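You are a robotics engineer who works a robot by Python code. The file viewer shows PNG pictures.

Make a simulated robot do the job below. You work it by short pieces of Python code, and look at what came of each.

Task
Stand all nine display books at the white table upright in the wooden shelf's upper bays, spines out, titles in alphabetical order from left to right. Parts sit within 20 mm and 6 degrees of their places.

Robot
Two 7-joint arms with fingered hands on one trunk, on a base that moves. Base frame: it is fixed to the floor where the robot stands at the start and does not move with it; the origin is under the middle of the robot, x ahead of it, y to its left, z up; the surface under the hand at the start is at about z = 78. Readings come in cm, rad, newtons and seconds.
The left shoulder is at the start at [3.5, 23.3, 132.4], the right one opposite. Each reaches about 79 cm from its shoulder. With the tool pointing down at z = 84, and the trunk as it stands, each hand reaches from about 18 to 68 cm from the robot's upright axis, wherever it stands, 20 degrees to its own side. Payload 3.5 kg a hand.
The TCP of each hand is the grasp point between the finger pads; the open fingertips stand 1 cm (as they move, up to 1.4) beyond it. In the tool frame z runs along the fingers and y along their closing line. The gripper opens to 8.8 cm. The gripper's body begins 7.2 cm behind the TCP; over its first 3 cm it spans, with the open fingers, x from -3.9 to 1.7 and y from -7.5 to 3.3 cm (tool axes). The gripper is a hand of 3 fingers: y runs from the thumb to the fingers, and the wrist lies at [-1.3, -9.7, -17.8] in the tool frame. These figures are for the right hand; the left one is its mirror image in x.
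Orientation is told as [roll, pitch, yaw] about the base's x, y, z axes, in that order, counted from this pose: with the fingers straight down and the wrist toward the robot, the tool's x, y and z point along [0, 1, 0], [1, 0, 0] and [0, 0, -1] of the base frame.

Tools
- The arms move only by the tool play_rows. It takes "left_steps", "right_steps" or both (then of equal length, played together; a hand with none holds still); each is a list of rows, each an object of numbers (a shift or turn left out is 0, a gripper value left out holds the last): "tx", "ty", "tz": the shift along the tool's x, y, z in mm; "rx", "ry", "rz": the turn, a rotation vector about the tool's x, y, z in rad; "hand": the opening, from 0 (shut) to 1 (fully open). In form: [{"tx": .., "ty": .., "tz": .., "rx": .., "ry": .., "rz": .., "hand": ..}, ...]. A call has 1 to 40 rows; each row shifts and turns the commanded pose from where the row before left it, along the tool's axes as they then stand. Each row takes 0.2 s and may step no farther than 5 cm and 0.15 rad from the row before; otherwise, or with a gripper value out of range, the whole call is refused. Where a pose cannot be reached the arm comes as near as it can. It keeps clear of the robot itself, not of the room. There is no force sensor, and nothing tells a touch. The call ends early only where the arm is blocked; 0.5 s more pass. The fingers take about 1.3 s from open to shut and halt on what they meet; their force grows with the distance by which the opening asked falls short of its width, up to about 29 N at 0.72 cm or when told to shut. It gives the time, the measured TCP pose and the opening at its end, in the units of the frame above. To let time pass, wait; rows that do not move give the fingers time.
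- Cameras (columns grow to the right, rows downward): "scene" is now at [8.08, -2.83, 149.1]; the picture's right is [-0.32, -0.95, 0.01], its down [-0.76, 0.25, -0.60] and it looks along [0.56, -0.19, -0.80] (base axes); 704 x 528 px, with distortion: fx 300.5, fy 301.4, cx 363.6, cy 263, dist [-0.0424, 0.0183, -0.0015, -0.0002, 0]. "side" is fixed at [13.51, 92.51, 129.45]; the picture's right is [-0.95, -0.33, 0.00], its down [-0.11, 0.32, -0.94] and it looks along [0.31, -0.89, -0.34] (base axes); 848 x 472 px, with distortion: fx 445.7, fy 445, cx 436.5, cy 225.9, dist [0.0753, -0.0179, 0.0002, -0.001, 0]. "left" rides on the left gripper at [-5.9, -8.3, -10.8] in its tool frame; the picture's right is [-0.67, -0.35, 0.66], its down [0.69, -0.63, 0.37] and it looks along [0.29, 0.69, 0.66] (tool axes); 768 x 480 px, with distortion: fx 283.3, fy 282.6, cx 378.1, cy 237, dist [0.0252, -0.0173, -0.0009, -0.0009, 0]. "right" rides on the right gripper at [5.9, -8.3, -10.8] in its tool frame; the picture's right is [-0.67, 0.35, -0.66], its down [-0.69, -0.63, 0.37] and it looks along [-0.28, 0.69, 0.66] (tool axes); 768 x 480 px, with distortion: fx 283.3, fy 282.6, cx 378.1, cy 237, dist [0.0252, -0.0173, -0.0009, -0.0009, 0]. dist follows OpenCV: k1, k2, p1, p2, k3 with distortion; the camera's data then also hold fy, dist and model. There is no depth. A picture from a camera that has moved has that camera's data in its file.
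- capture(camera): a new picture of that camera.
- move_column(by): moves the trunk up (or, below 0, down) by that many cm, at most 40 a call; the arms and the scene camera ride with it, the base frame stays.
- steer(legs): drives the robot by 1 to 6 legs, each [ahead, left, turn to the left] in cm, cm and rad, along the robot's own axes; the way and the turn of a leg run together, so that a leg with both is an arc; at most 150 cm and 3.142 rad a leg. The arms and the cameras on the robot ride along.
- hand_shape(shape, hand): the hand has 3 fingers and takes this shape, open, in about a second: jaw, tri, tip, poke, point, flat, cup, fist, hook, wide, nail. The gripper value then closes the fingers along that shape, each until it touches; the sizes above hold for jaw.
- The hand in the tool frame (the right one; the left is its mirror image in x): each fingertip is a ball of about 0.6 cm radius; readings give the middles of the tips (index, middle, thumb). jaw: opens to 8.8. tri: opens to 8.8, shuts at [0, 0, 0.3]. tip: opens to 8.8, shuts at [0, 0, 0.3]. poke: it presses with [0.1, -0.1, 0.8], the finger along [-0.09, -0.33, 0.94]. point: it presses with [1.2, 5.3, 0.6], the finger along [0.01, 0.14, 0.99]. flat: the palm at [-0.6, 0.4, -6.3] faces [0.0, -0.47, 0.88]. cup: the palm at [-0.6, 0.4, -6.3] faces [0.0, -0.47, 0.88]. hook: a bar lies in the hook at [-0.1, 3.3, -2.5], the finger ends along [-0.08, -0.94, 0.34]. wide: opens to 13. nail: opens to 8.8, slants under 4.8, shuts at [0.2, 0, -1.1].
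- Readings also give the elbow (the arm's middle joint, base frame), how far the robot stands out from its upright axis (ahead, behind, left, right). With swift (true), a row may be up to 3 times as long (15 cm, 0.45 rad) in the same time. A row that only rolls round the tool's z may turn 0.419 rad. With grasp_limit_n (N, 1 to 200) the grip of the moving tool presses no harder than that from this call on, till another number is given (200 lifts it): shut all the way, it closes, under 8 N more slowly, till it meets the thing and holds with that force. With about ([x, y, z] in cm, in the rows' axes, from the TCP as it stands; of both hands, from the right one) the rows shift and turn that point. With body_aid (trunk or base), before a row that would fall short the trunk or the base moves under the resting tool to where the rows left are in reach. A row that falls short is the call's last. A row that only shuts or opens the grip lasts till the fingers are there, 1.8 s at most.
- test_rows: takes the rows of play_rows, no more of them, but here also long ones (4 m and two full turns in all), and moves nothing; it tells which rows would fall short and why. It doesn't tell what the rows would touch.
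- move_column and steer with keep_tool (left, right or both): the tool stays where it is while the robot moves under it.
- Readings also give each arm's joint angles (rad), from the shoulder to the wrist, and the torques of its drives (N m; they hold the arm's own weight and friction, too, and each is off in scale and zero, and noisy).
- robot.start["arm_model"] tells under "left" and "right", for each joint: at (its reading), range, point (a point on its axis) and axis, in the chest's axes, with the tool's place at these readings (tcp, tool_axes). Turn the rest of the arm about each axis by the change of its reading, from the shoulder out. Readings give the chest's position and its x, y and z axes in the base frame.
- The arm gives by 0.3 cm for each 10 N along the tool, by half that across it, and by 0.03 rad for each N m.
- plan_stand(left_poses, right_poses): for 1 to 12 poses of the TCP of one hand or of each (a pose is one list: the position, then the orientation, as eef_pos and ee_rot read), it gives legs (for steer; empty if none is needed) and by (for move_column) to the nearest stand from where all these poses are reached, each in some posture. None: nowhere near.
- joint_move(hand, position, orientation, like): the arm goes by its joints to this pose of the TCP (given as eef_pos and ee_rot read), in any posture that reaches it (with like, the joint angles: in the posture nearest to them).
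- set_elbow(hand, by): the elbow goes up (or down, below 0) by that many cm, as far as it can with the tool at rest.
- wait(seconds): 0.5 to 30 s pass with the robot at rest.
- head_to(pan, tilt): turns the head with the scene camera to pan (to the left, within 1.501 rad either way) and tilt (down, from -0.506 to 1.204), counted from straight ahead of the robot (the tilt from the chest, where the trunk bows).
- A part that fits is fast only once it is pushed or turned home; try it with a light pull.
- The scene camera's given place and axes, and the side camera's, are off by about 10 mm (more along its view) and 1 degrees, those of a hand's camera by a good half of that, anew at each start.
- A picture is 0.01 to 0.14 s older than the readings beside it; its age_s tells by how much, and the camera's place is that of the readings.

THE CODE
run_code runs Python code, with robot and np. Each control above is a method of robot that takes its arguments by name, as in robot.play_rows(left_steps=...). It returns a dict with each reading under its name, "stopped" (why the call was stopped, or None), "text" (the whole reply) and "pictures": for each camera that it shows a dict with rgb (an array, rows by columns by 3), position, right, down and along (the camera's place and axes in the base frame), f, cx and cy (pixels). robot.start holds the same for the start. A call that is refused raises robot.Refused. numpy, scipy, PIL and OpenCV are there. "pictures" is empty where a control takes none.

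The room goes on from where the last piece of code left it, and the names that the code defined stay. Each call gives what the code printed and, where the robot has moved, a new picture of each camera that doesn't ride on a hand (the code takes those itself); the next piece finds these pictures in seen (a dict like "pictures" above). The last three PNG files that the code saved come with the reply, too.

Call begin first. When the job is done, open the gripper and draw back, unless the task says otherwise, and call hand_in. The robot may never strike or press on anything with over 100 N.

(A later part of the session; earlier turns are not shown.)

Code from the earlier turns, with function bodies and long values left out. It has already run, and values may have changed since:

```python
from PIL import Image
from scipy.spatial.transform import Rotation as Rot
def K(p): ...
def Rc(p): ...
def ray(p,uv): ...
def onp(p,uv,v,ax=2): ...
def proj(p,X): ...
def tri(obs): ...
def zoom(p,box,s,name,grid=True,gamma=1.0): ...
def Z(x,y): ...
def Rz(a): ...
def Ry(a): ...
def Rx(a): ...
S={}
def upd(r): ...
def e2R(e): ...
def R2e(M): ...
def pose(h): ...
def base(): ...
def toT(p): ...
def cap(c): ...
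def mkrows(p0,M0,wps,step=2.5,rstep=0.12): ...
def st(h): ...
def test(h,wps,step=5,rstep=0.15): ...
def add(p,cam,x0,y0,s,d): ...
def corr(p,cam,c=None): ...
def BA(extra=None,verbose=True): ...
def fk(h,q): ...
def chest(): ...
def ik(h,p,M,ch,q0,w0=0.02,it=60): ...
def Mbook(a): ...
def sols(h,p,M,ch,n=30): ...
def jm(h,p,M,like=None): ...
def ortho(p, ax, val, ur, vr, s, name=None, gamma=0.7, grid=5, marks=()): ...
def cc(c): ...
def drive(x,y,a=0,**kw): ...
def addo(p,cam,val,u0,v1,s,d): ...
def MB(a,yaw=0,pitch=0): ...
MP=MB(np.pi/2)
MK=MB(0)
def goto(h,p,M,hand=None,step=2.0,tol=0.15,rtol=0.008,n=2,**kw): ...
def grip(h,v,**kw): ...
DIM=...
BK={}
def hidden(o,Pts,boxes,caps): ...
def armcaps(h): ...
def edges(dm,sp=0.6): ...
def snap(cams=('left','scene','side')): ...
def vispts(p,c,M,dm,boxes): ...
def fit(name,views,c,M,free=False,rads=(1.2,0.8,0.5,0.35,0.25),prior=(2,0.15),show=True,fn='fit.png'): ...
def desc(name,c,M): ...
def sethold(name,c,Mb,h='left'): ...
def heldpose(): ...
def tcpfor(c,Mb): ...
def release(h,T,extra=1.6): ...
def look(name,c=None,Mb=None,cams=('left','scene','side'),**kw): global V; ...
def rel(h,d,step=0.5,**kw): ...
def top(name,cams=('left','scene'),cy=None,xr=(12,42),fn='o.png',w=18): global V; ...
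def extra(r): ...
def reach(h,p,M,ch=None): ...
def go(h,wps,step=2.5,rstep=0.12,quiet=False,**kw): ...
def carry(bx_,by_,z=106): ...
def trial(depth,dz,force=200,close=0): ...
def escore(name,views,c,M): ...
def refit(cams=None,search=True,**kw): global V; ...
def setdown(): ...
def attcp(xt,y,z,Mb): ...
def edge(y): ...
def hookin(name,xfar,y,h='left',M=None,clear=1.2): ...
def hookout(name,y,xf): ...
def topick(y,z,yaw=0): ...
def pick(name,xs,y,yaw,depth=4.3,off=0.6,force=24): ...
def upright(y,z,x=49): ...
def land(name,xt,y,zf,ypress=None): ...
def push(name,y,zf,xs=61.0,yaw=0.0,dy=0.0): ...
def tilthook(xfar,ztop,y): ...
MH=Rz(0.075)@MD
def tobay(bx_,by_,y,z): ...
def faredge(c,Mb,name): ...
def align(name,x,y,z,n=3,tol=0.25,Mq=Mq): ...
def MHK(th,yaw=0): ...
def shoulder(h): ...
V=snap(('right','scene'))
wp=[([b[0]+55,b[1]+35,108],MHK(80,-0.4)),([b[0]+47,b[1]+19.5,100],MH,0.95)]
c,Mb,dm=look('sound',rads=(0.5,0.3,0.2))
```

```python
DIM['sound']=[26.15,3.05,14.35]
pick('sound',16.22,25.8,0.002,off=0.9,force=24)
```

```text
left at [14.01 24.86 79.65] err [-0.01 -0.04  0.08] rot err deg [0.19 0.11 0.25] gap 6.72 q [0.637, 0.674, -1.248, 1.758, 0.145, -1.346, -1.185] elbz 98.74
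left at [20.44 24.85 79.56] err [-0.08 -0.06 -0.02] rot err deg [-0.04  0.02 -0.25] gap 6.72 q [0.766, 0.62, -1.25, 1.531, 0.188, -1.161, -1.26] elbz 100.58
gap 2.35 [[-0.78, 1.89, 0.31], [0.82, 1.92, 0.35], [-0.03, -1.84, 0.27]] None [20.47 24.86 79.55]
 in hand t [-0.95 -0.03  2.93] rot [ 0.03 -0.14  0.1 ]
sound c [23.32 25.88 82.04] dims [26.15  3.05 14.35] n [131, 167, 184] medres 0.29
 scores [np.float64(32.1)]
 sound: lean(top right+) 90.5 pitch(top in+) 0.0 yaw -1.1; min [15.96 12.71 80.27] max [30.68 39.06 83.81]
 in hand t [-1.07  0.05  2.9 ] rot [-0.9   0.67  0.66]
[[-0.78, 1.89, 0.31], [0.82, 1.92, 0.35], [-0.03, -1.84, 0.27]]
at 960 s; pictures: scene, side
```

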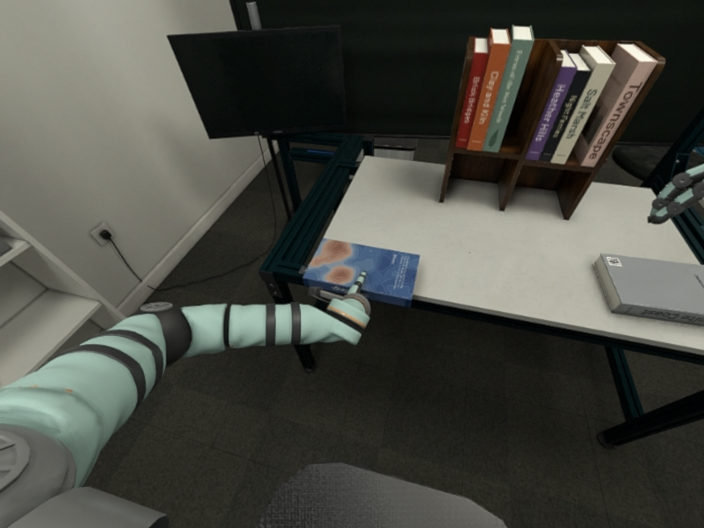

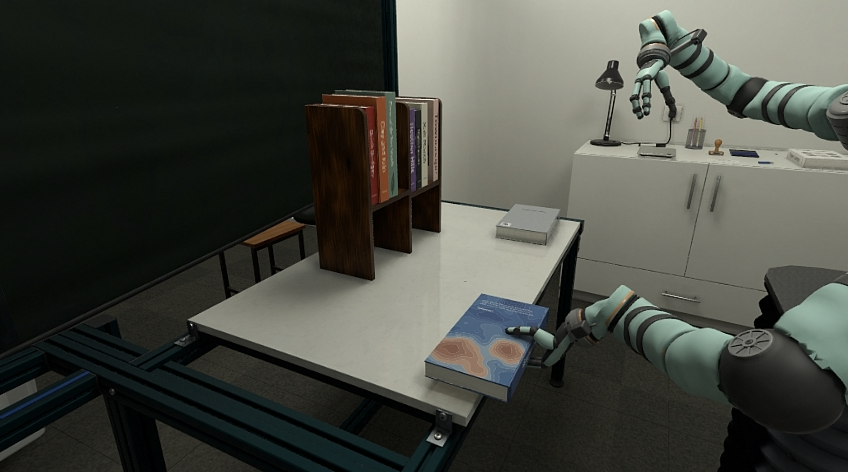

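```python
tobay(-7,-36.35,-23.35,110.9)
```

```text
base [-20.47 -13.58   0.  ]
base [ -7.48 -35.76   0.  ]
left p [ 43.89 -18.98 105.85] x [-0.01 -1.    0.  ] y [-0. -0. -1.] z [ 1.   -0.01 -0.  ] gap 2.19 q [0.998, 0.97, -0.925, 2.293, 1.031, -1.885, -1.189] elb [ 18.96   7.66 111.57]
left p [ 45.7  -24.47 110.83] x [ 0.   -1.    0.01] y [ 0.01 -0.01 -1.  ] z [1.   0.   0.01] gap 2.19 q [0.714, 0.005, -0.269, 2.152, 0.665, -2.351, -1.894] elb [ 16.08 -15.03  96.58]
left p [ 45.49 -23.27 111.82] x [-0.07  0.01  1.  ] y [ 0.01 -1.    0.01] z [1.   0.01 0.07] gap 2.21 q [0.372, 0.237, -0.089, 2.213, 0.915, -0.934, -1.534] elb [ 8.01 -6.18 92.  ]
sound c [ 48.24 -23.06 110.69] dims [26.15  3.05 14.35] n [136, 159, 201] medres 0.27
 scores [np.float64(29.1), np.float64(29.1), np.float64(28.9)]
 sound: lean(top right+) 0.1 pitch(top in+) 3.0 yaw 1.2; min [ 40.37 -24.7   97.26] max [ 56.11 -21.42 124.12]
 in hand t [-1.33 -0.18  2.66] rot [ 0.08 -7.22  0.65]
[[-0.86, 1.86, 0.28], [0.64, 1.96, 0.36], [-0.11, -1.82, 0.18]]
at 985 s; pictures: scene, side, fit.png
```

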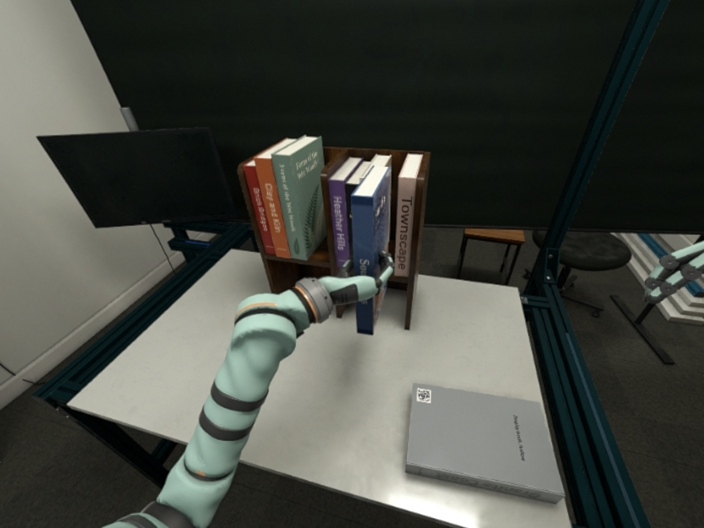

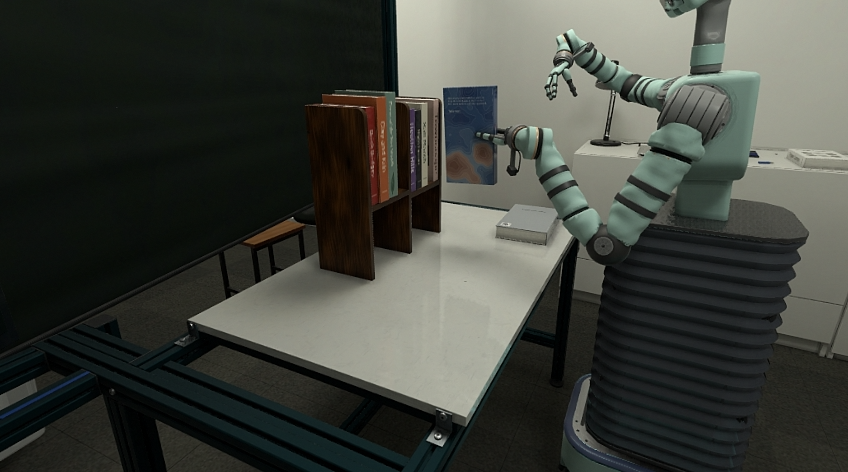

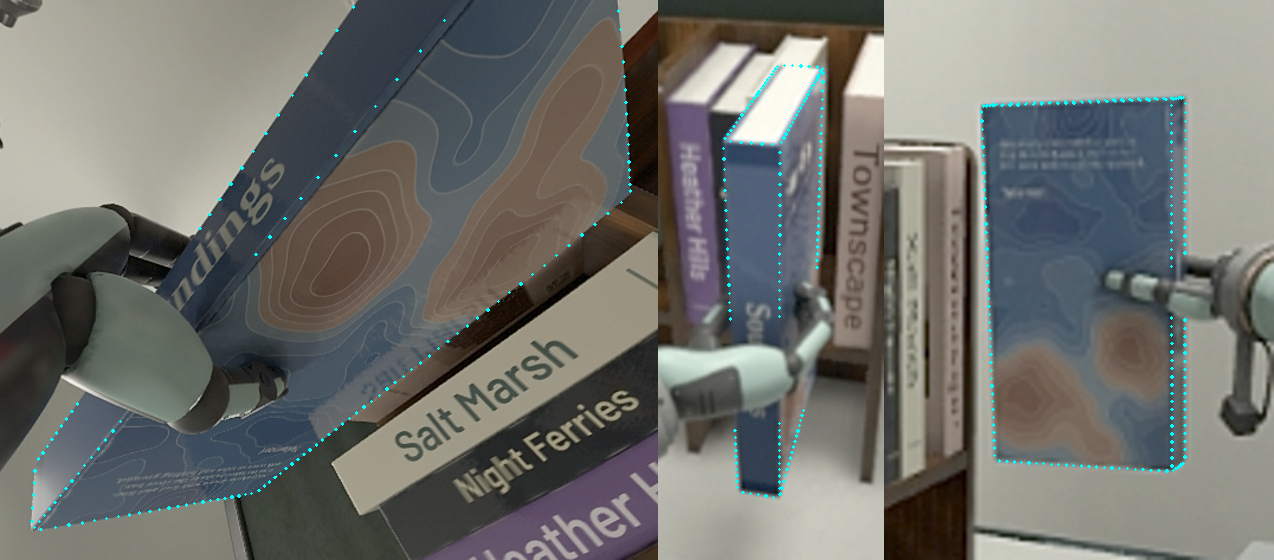

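```python
print(align('sound',51.4,-23.35,110.65))
for n in('salt','town','night','heath','fern','clay'): desc(n,*BK[n])
Image.fromarray(np.hstack([np.array(ortho(v,0,60.9,(-12,-32),(92,126),24)) for v in V[:2]])).save('a.png')
```

```text
sound c [ 51.42 -23.56 110.64] dims [26.15  3.05 14.35] n [133, 177, 199] medres 0.32
 scores [np.float64(27.7), np.float64(27.7), np.float64(27.7)]
 sound: lean(top right+) -1.6 pitch(top in+) 3.0 yaw -0.4; min [ 43.54 -25.54  97.17] max [ 59.3  -21.59 124.12]
 in hand t [-1.5  -0.04  2.71] rot [-0.33 -7.69 -0.78]
   far top [ 59.28 -23.31 123.32] far bottom [ 57.89 -24.01  97.21]
sound c [ 51.49 -23.19 110.74] dims [26.15  3.05 14.35] n [134, 159, 172] medres 0.32
 scores [np.float64(28.5)]
 sound: lean(top right+) 1.6 pitch(top in+) 2.8 yaw 0.1; min [ 43.69 -25.11  97.3 ] max [ 59.29 -21.28 124.18]
 in hand t [-1.42 -0.25  2.69] rot [-0.09 -7.82  0.78]
   far top [ 59.29 -23.58 123.45] far bottom [ 58.03 -22.85  97.34]
sound c [ 51.34 -23.33 110.47] dims [26.15  3.05 14.35] n [134, 173, 200] medres 0.34
 scores [np.float64(27.6)]
 sound: lean(top right+) -1.5 pitch(top in+) 1.8 yaw -0.1; min [ 43.75 -25.27  97.14] max [ 58.93 -21.4  123.79]
 in hand t [-1.52 -0.24  2.75] rot [-0.15 -7.33 -0.7 ]
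   far top [ 58.92 -23.04 123.31] far bottom [ 58.11 -23.74  97.18]
False
 salt: lean(top right+) 0.0 pitch(top in+) 0.0 yaw 0.0; min [ 60.81 -21.37  95.87] max [ 75.79 -17.73 119.37]
 town: lean(top right+) 0.0 pitch(top in+) 0.0 yaw 0.0; min [ 60.89 -28.74  95.87] max [ 75.61 -25.36 119.87]
 night: lean(top right+) 0.2 pitch(top in+) 0.1 yaw -0.0; min [ 61.02 -17.79  95.85] max [ 75.41 -14.53 117.68]
 heath: lean(top right+) 0.0 pitch(top in+) -0.0 yaw -0.6; min [ 60.98 -14.65  95.88] max [ 75.89 -11.06 118.28]
 fern: lean(top right+) 0.4 pitch(top in+) -0.0 yaw -3.7; min [60.27 -4.74 97.42] max [ 75.86   0.82 123.26]
 clay: lean(top right+) 0.3 pitch(top in+) -0.2 yaw 0.3; min [60.43  0.74 97.33] max [ 75.87   4.82 122.31]
at 995 s; pictures: scene, side, fit.png, a.png
```

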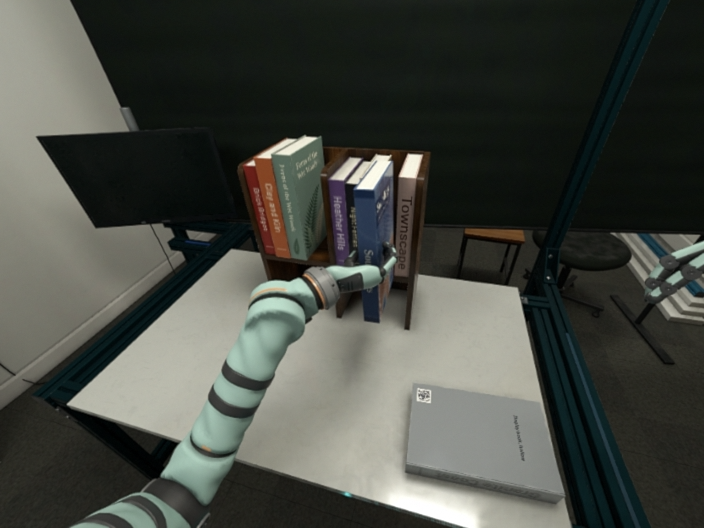

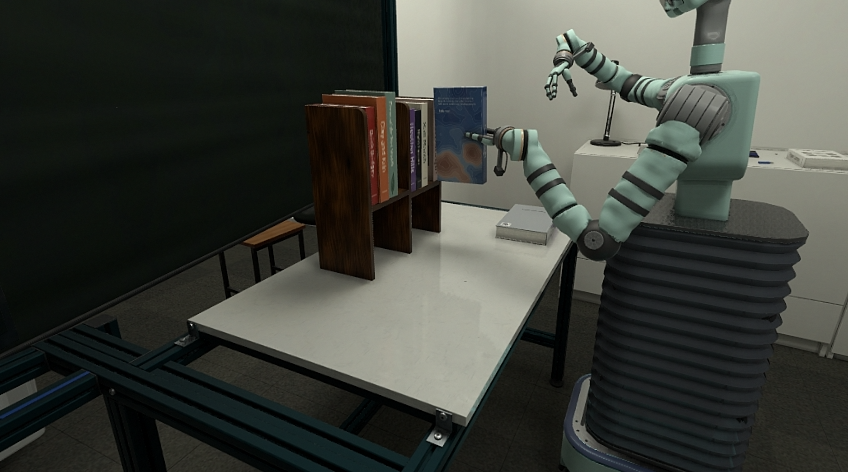

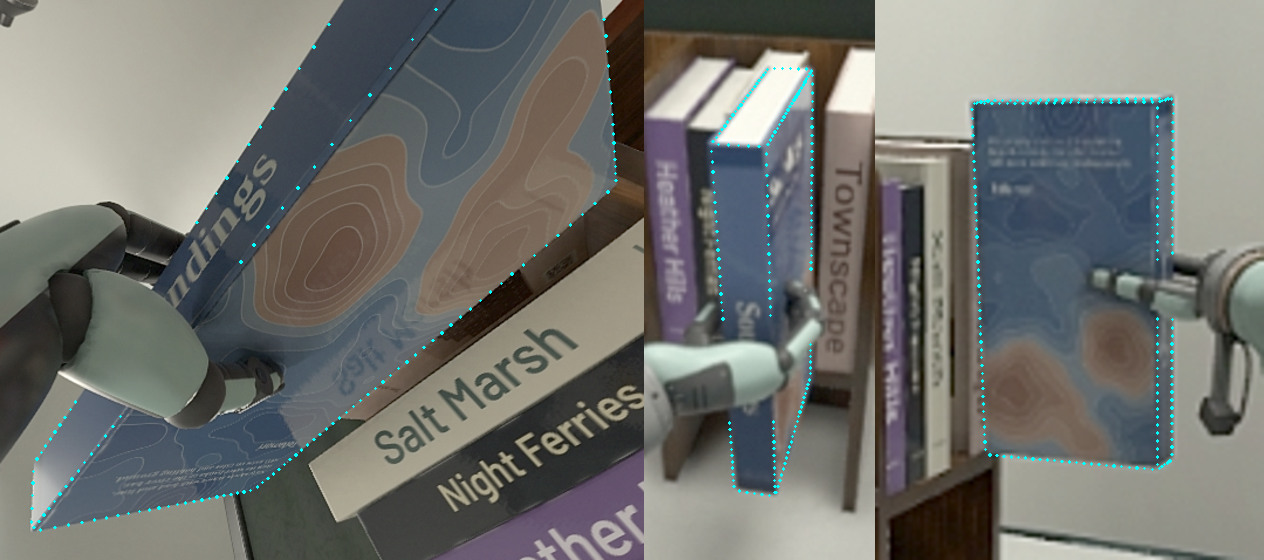

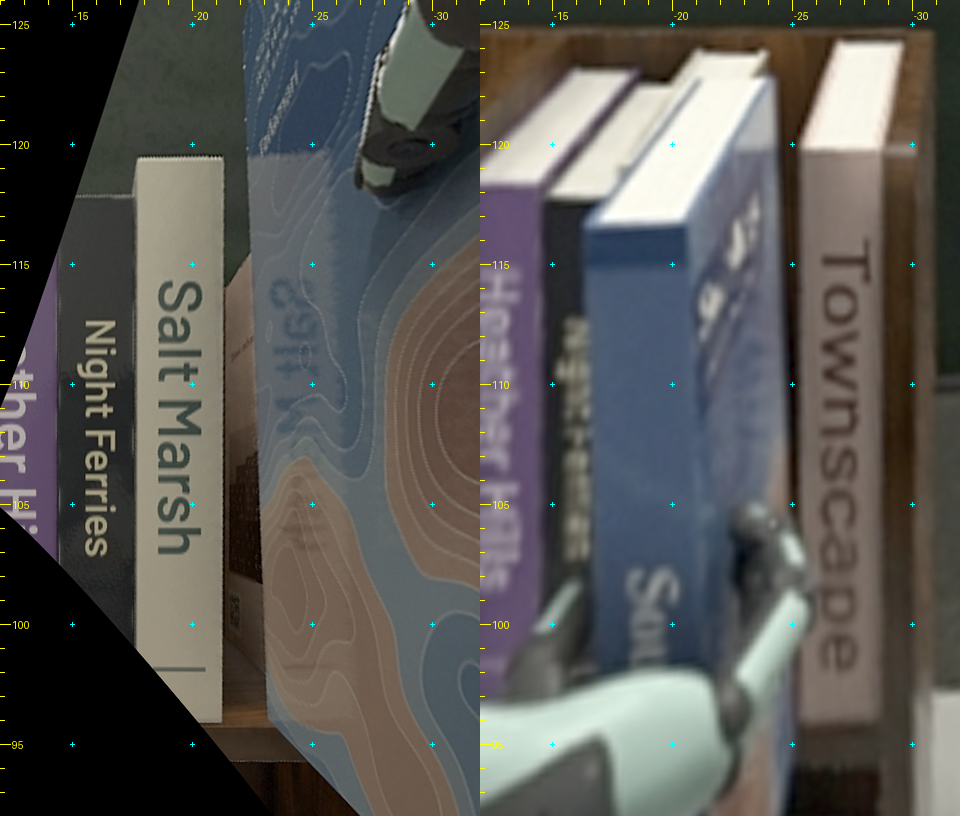

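```python
c,Mb=heldpose(); p,M=pose('left')
print(np.degrees(Rot.from_matrix(M@MP.T).as_rotvec()))
Mn=Rot.from_rotvec([np.radians(0.75),0,0]).as_matrix()@M
go('left',[(p+[0,0,0.15],Mn)],step=0.5,rstep=0.004,quiet=True)
print(np.degrees(Rot.from_matrix(pose('left')[1]@MP.T).as_rotvec()),S['left_fingertips'])
c,Mb,_=refit(search=False); print(faredge(c,Mb,'sound'))
Image.fromarray(np.hstack([np.array(ortho(v,0,58.6,(-12,-32),(92,126),24)) for v in V[:2]])).save('a.png')
```

```text
[-0.89 -5.56  0.14]
[-0.09 -5.4   0.05] [[-0.86, 1.86, 0.28], [0.64, 1.96, 0.36], [-0.02, -1.92, 0.22]]
sound c [ 51.31 -23.43 110.8 ] dims [26.15  3.05 14.35] n [135, 170, 199] medres 0.3
 scores [np.float64(28.1)]
 sound: lean(top right+) -0.1 pitch(top in+) 2.0 yaw -0.3; min [ 43.65 -25.06  97.48] max [ 58.96 -21.79 124.13]
 in hand t [-1.44 -0.04  2.74] rot [-0.34 -7.43 -0.1 ]
(array([ 58.94, -23.48, 123.61]), array([ 58.01, -23.54,  97.48]))
at 998 s; pictures: scene, side, fit.png, a.png
```

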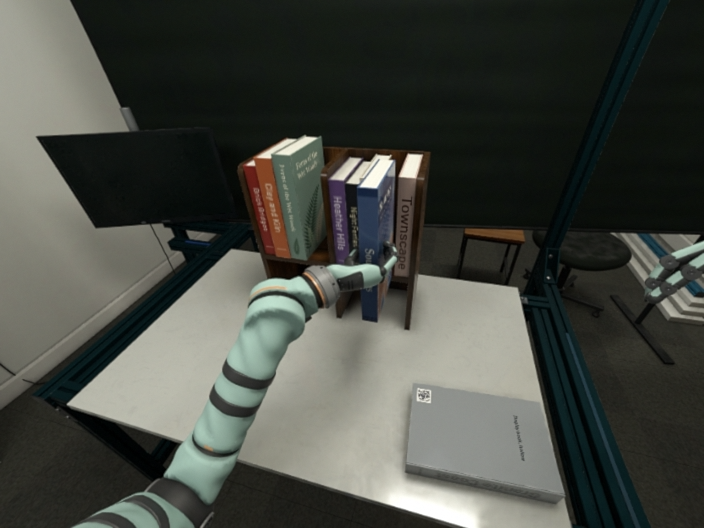

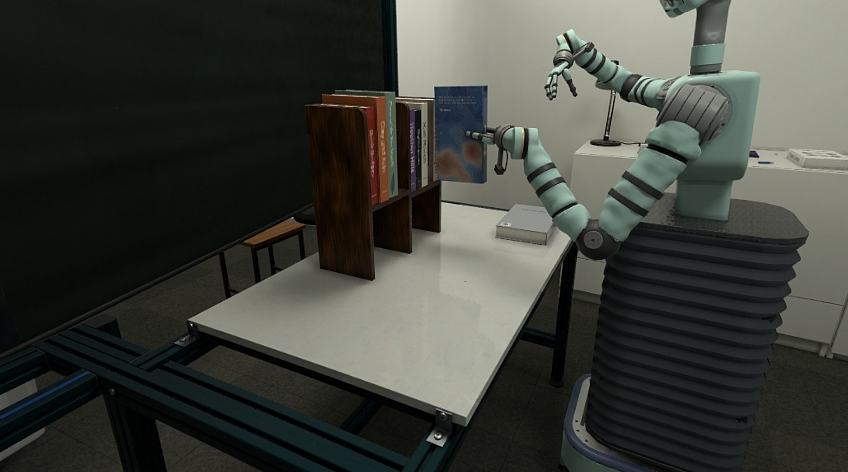

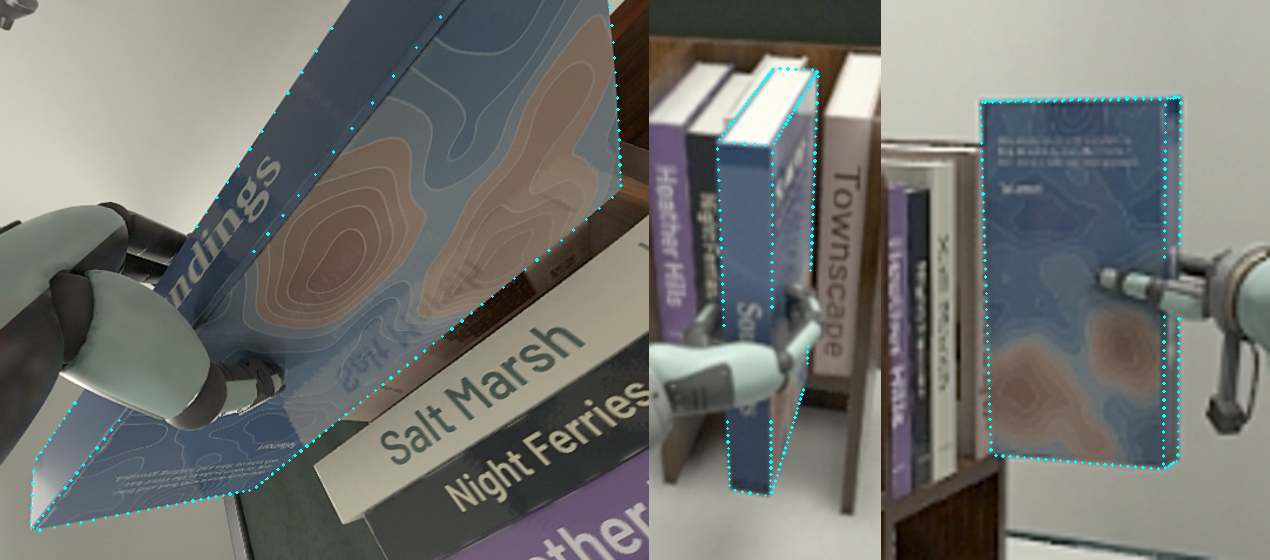

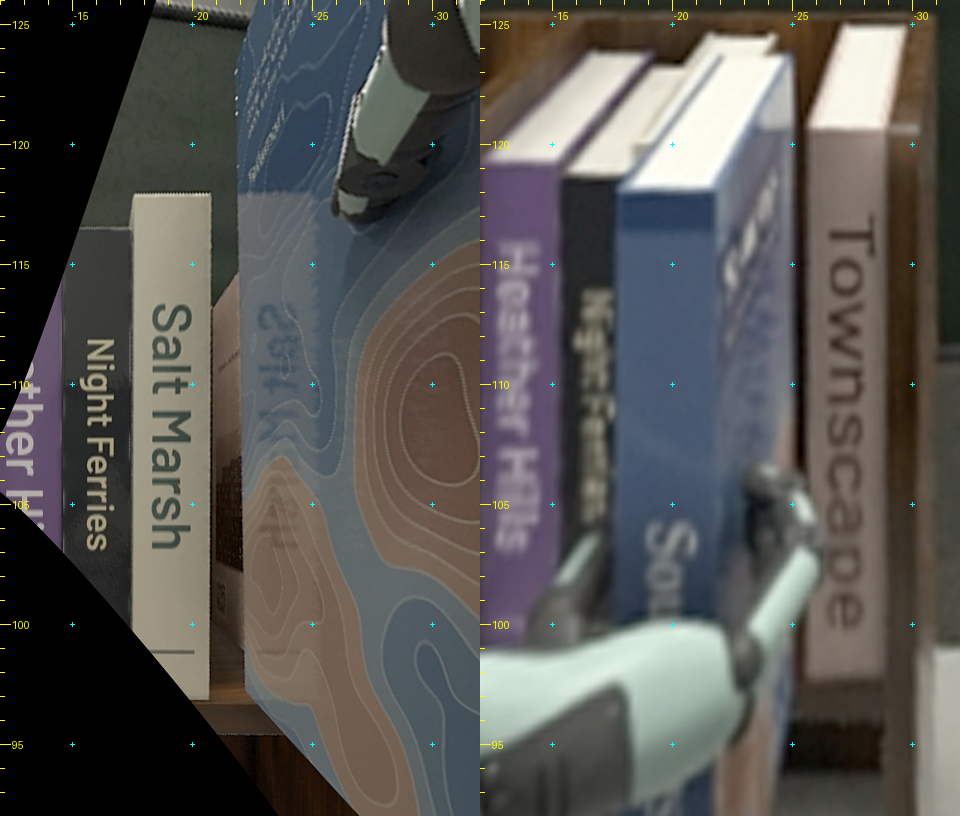

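```python
p,M=pose('left')
go('left',[(p+[0.8,0.17,0],M),(p+[5,0.17,0],M)],step=0.3,quiet=True); st('left')
c,Mb,_=refit(search=False); print(faredge(c,Mb,'sound'),S['left_joint torques'])
```

```text
left p [ 53.62 -23.35 111.71] x [-0.1  0.   1. ] y [-0. -1.  0.] z [ 1.  -0.   0.1] gap 2.21 q [0.562, 0.304, -0.101, 1.883, 1.03, -0.754, -1.723] elb [13.24 -5.12 95.47]
sound c [ 56.42 -23.27 110.57] dims [26.15  3.05 14.35] n [92, 172, 156] medres 0.3
 scores [np.float64(27.8)]
 sound: lean(top right+) -0.0 pitch(top in+) 2.6 yaw -0.4; min [ 48.63 -24.89  97.17] max [ 64.21 -21.65 123.96]
 in hand t [-1.4  -0.09  2.68] rot [-0.5  -8.1  -0.02]
(array([ 64.19, -23.36, 123.3 ]), array([ 62.98, -23.37,  97.18])) [11.38, 1.31, 2.35, 6.56, 0.01, 0.81, -0.02]
at 1005 s; pictures: scene, side, fit.png
```

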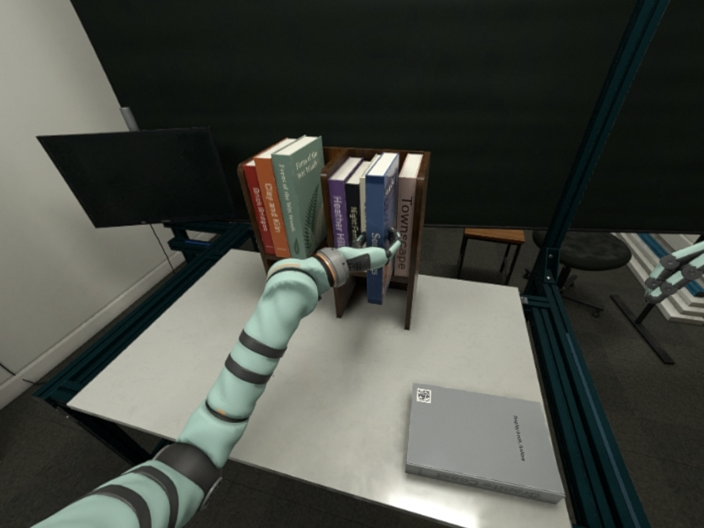

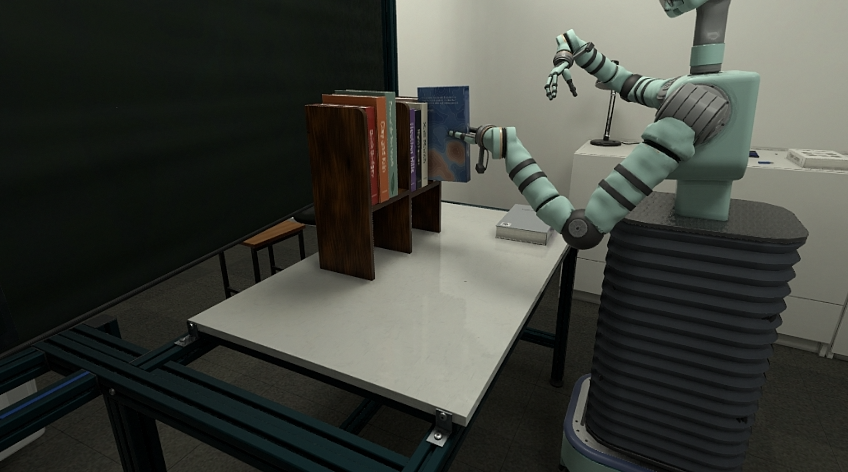

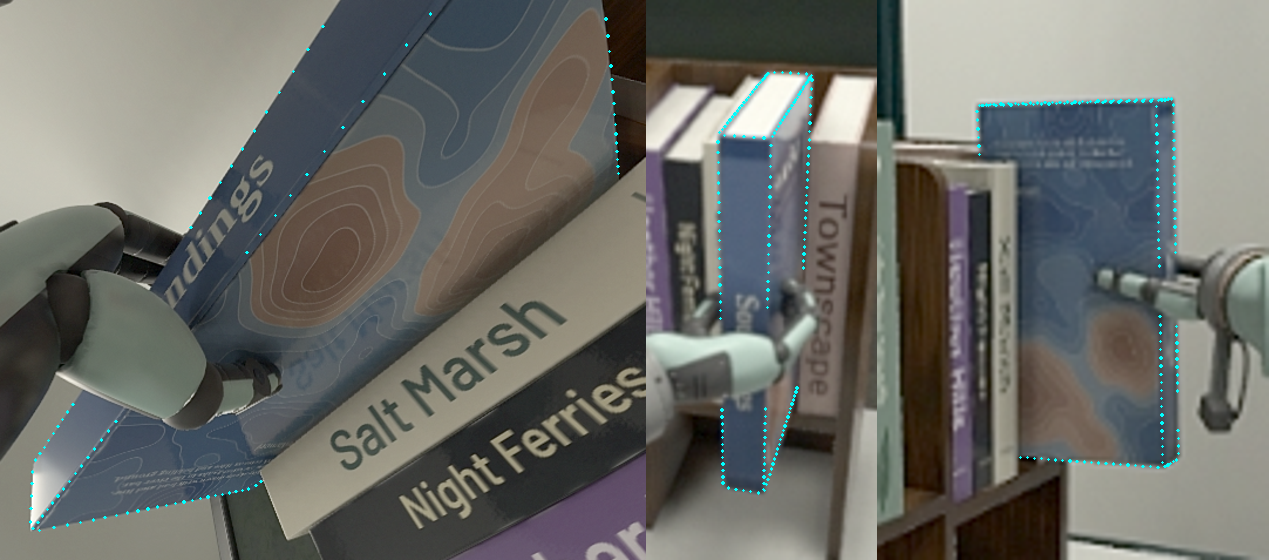

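```python
go('left',[attcp(59.65,-23.35,110.2,Ry(0.02)@MP)],step=0.3,rstep=0.02,quiet=True); st('left')
c,Mb,_=refit(search=False); print(faredge(c,Mb,'sound'),S['left_joint torques'])
if abs(c[1]+23.35)<0.4 and c[0]>62: print(land('sound',59.65,-23.35,95.85))
```

```text
left p [ 59.52 -23.42 111.53] x [-0.12 -0.    0.99] y [ 0. -1. -0.] z [0.99 0.   0.12] gap 2.21 q [0.703, 0.333, -0.138, 1.607, 1.155, -0.597, -1.934] elb [16.98 -5.09 98.19]
sound c [ 62.41 -23.3  110.37] dims [26.15  3.05 14.35] n [68, 147, 143] medres 0.3
 scores [np.float64(28.1)]
 sound: lean(top right+) 0.2 pitch(top in+) 1.8 yaw 0.3; min [ 54.83 -24.86  97.07] max [ 70.   -21.74 123.67]
 in hand t [-1.49 -0.1   2.74] rot [-0.29 -8.59 -0.09]
(array([ 70.  , -23.34, 123.21]), array([ 69.17, -23.27,  97.08])) [13.06, 1.69, 2.95, 6.83, 0.1, 0.78, -0.04]
left at [ 59.65 -23.25 110.  ] err [-0.    0.2   0.01] rot err deg [-0.07 -0.19  0.04] gap 2.21 q [0.684, 0.361, -0.183, 1.567, 1.26, -0.489, -2.094] elbz 97.92
sound c [ 62.49 -23.29 108.96] dims [26.15  3.05 14.35] n [66, 144, 138] medres 0.32
 scores [np.float64(27.6)]
 sound: lean(top right+) 0.0 pitch(top in+) -0.3 yaw -0.4; min [ 55.23 -24.92  95.85] max [ 69.75 -21.67 122.07]
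 in hand t [-1.46  0.04  2.65] rot [-0.77 -8.51 -0.06]
gap 4.92 [[-0.7, 3.0, 0.38], [0.7, 3.02, 0.41], [0.01, -3.09, 0.32]]
sound c [ 62.56 -23.45 108.94] dims [26.15  3.05 14.35] n [71, 141, 147] medres 0.32
 sound: lean(top right+) 0.6 pitch(top in+) -0.0 yaw -0.5; min [ 55.36 -25.21  95.85] max [ 69.77 -21.68 122.04]
True
at 1022 s; pictures: scene, side, fit0.png, fit.png
```

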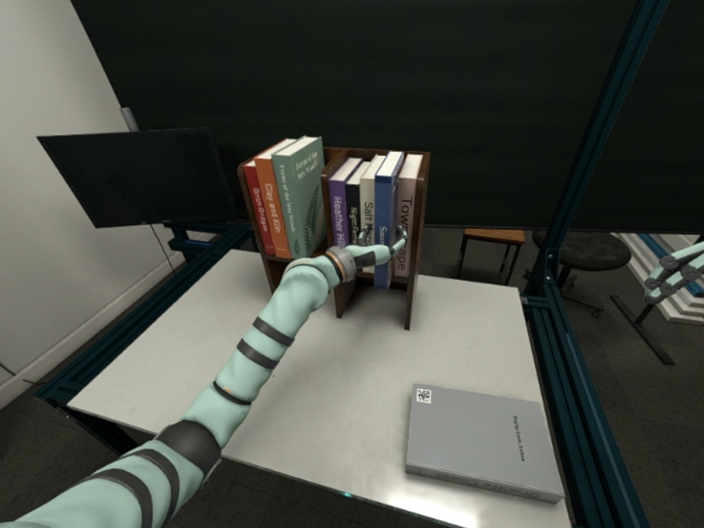

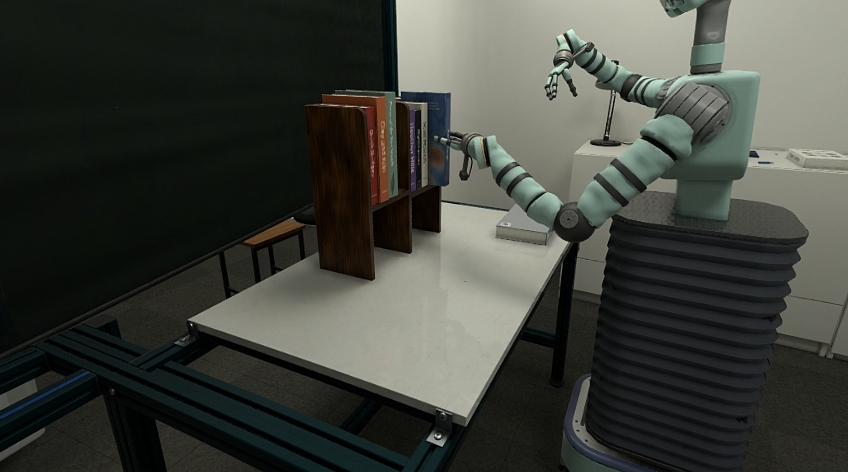

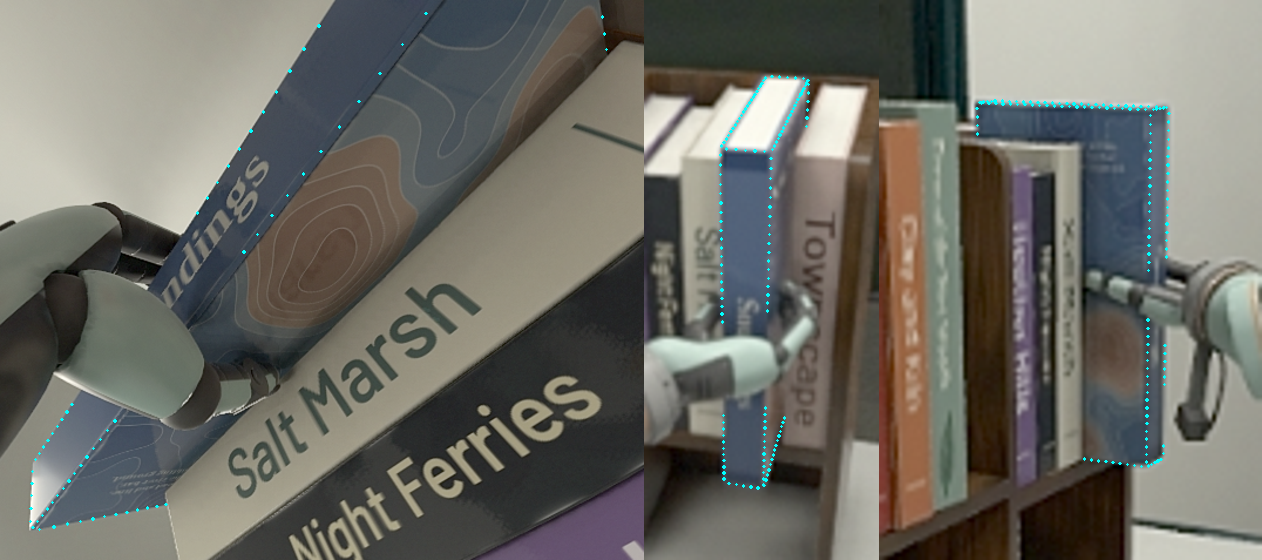

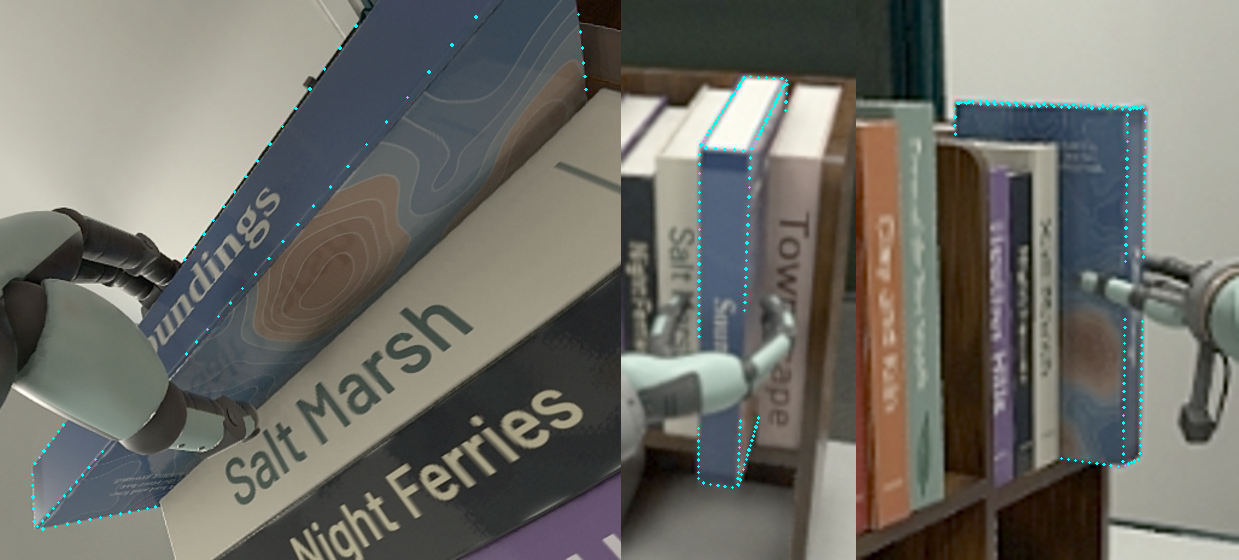

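```python
push('sound',-23.35,95.85,xs=61.0)
Image.fromarray(np.hstack([np.array(ortho(v,0,60.9,(-8,-32),(92,126),22)) for v in V[:2]])).save('a.png')
```

```text
gap 0.92 [[-0.78, 0.98, 0.3], [0.68, 1.0, 0.33], [-0.01, -1.15, 0.2]] None [ 52.07 -23.4  100.04]
left at [ 53.4  -23.27 100.23] err [0.01 0.08 0.08] rot err deg [-0.23 -0.24 -0.13] gap 0.92 q [0.433, 0.326, -0.204, 1.731, 1.145, -0.557, -1.944] elbz 93.16
[ 60.08 -23.34 100.02] [12.34, 2.52, 2.99, 5.64, 0.2, 0.37, 0.04]
sound c [ 67.92 -23.22 109.01] dims [26.15  3.05 14.35] n [84, 161, 147] medres 0.31
 sound: lean(top right+) 0.2 pitch(top in+) -0.2 yaw -0.5; min [ 60.69 -24.89  95.91] max [ 75.15 -21.55 122.11]
at 1036 s; pictures: scene, side, fit.png, a.png
```

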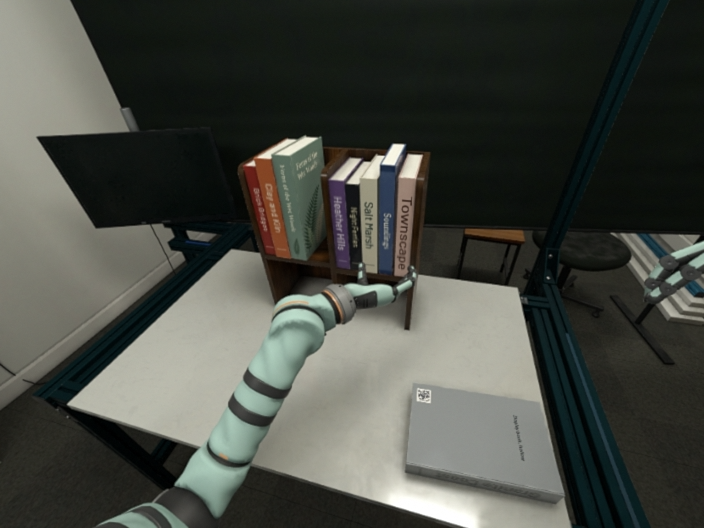

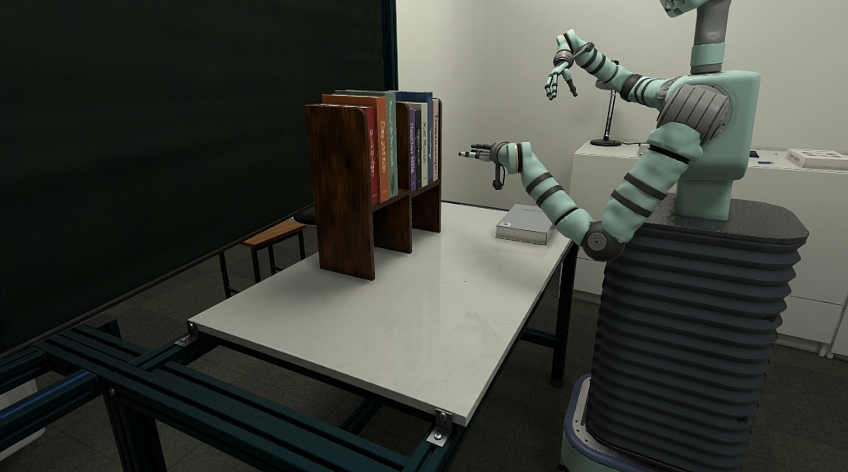

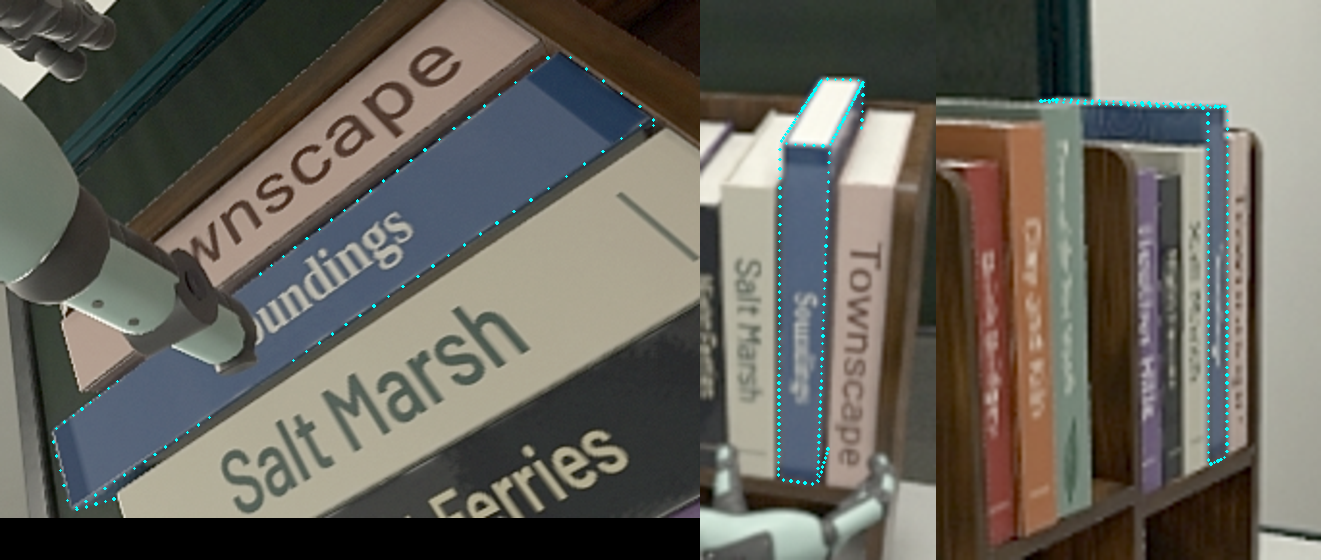

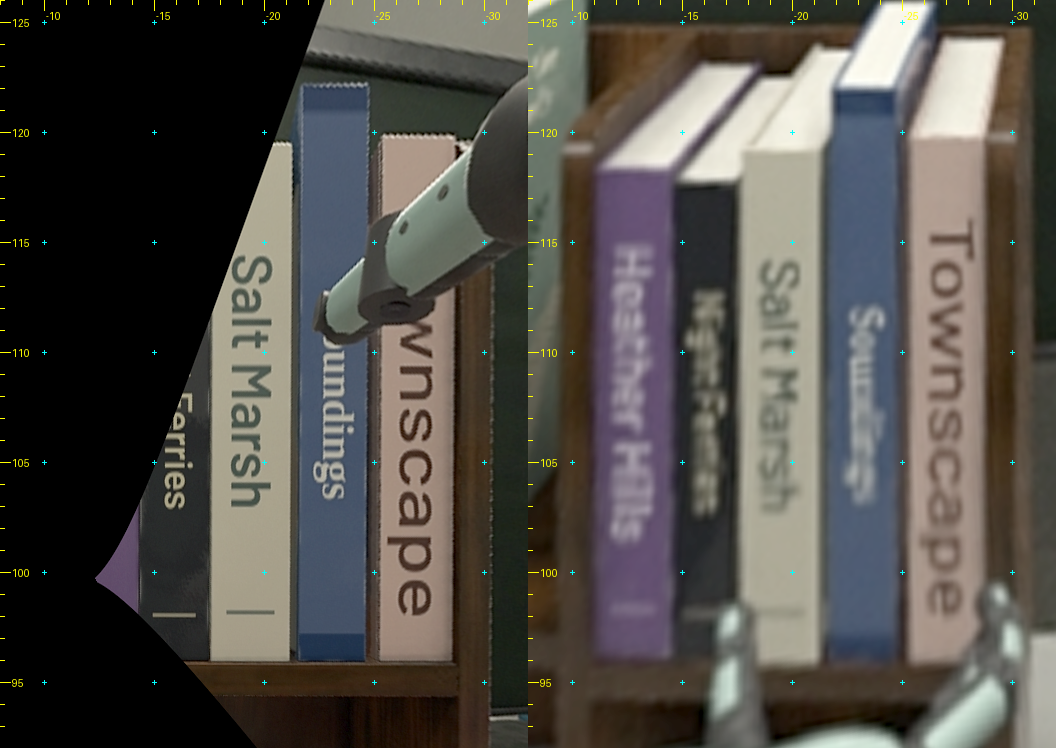

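```python
b=base()
go('left',[([b[0]+50,b[1]+17,105],Ry(0.6)@MP),([b[0]+47,b[1]+19.5,100],MH,0.95)],step=2.5,rstep=0.1,quiet=True); st('left')
drive(-12,-45)
upd(robot.head_to(pan=-1.3,tilt=0.6))
p=cc('scene'); Image.fromarray(p['rgb']).save('a.png'); ortho(p,2,0,(-40,-180),(-80,60),5,'b.png',grid=10)
```

```text
left p [ 39.53 -16.04  99.93] x [1.   0.07 0.  ] y [ 0.07 -1.   -0.  ] z [ 0.  0. -1.] gap 8.4 q [0.784, 0.822, -0.314, 1.721, 2.185, -1.946, -0.129] elb [ 17.12   6.91 106.43]
base [-12.22 -45.1   -0.  ]
at 1046 s; pictures: scene, side, a.png, b.png
```

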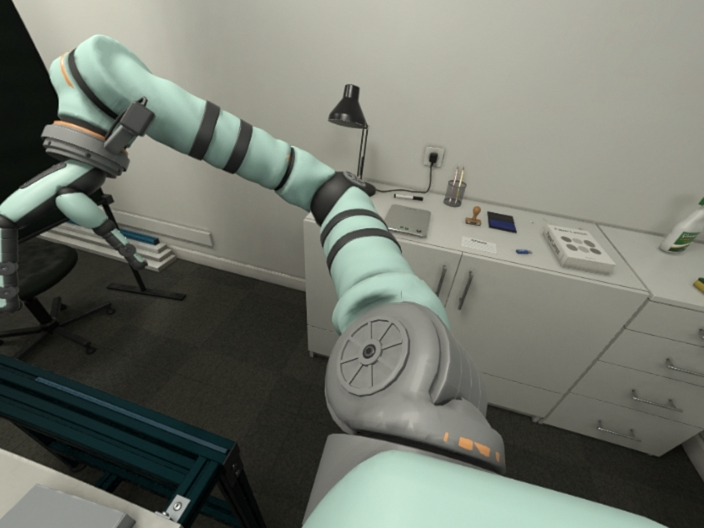

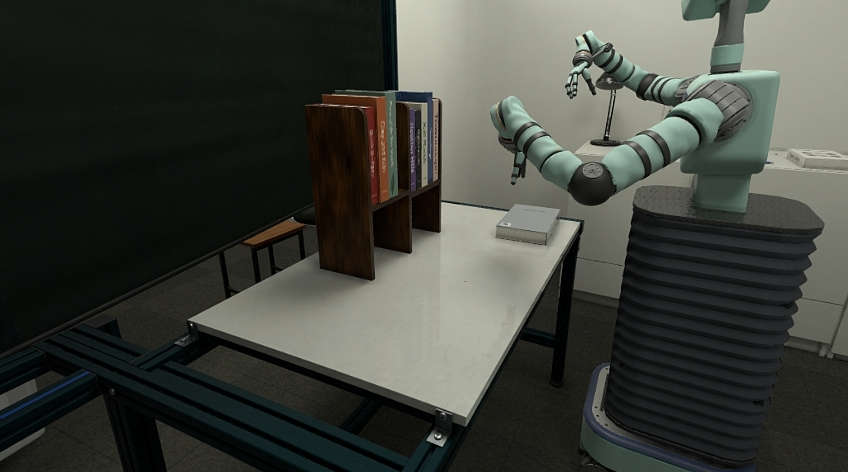

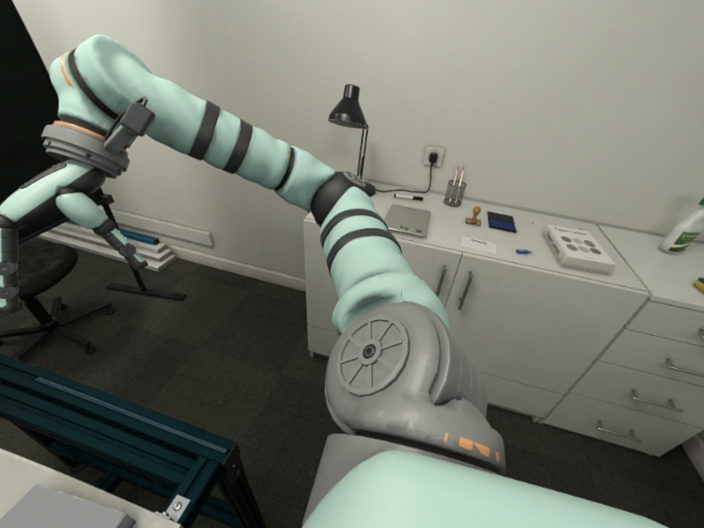

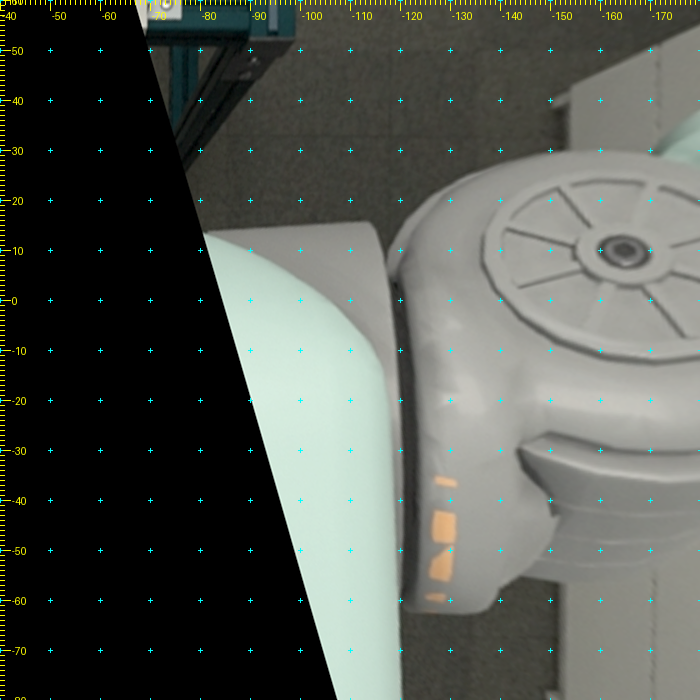

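```python
upd(robot.head_to(pan=0.25,tilt=0.85))
drive(-12,-59.3)
goto('left',[35,-39.8,101],MH,hand=0.95,n=1)
DIM['gran']=[25.6,4.15,15.7]
top('gran',cy=-46,xr=(17,47)); print(DIM['gran'],S['left_fingertips'])
```

```text
base [-12.06 -58.94   0.01]
left at [ 34.93 -39.86 100.92] err [-0.07 -0.06 -0.08] rot err deg [0.11 0.01 0.16] gap 8.4 q [0.81, 0.829, -0.326, 1.733, 2.197, -1.943, -0.099] elbz 107.07
[25.6, 4.15, 15.7] [[-0.69, 4.68, 0.41], [0.71, 4.76, 0.38], [-0.02, -4.79, 0.24]]
at 1054 s; pictures: scene, side, o.png
```

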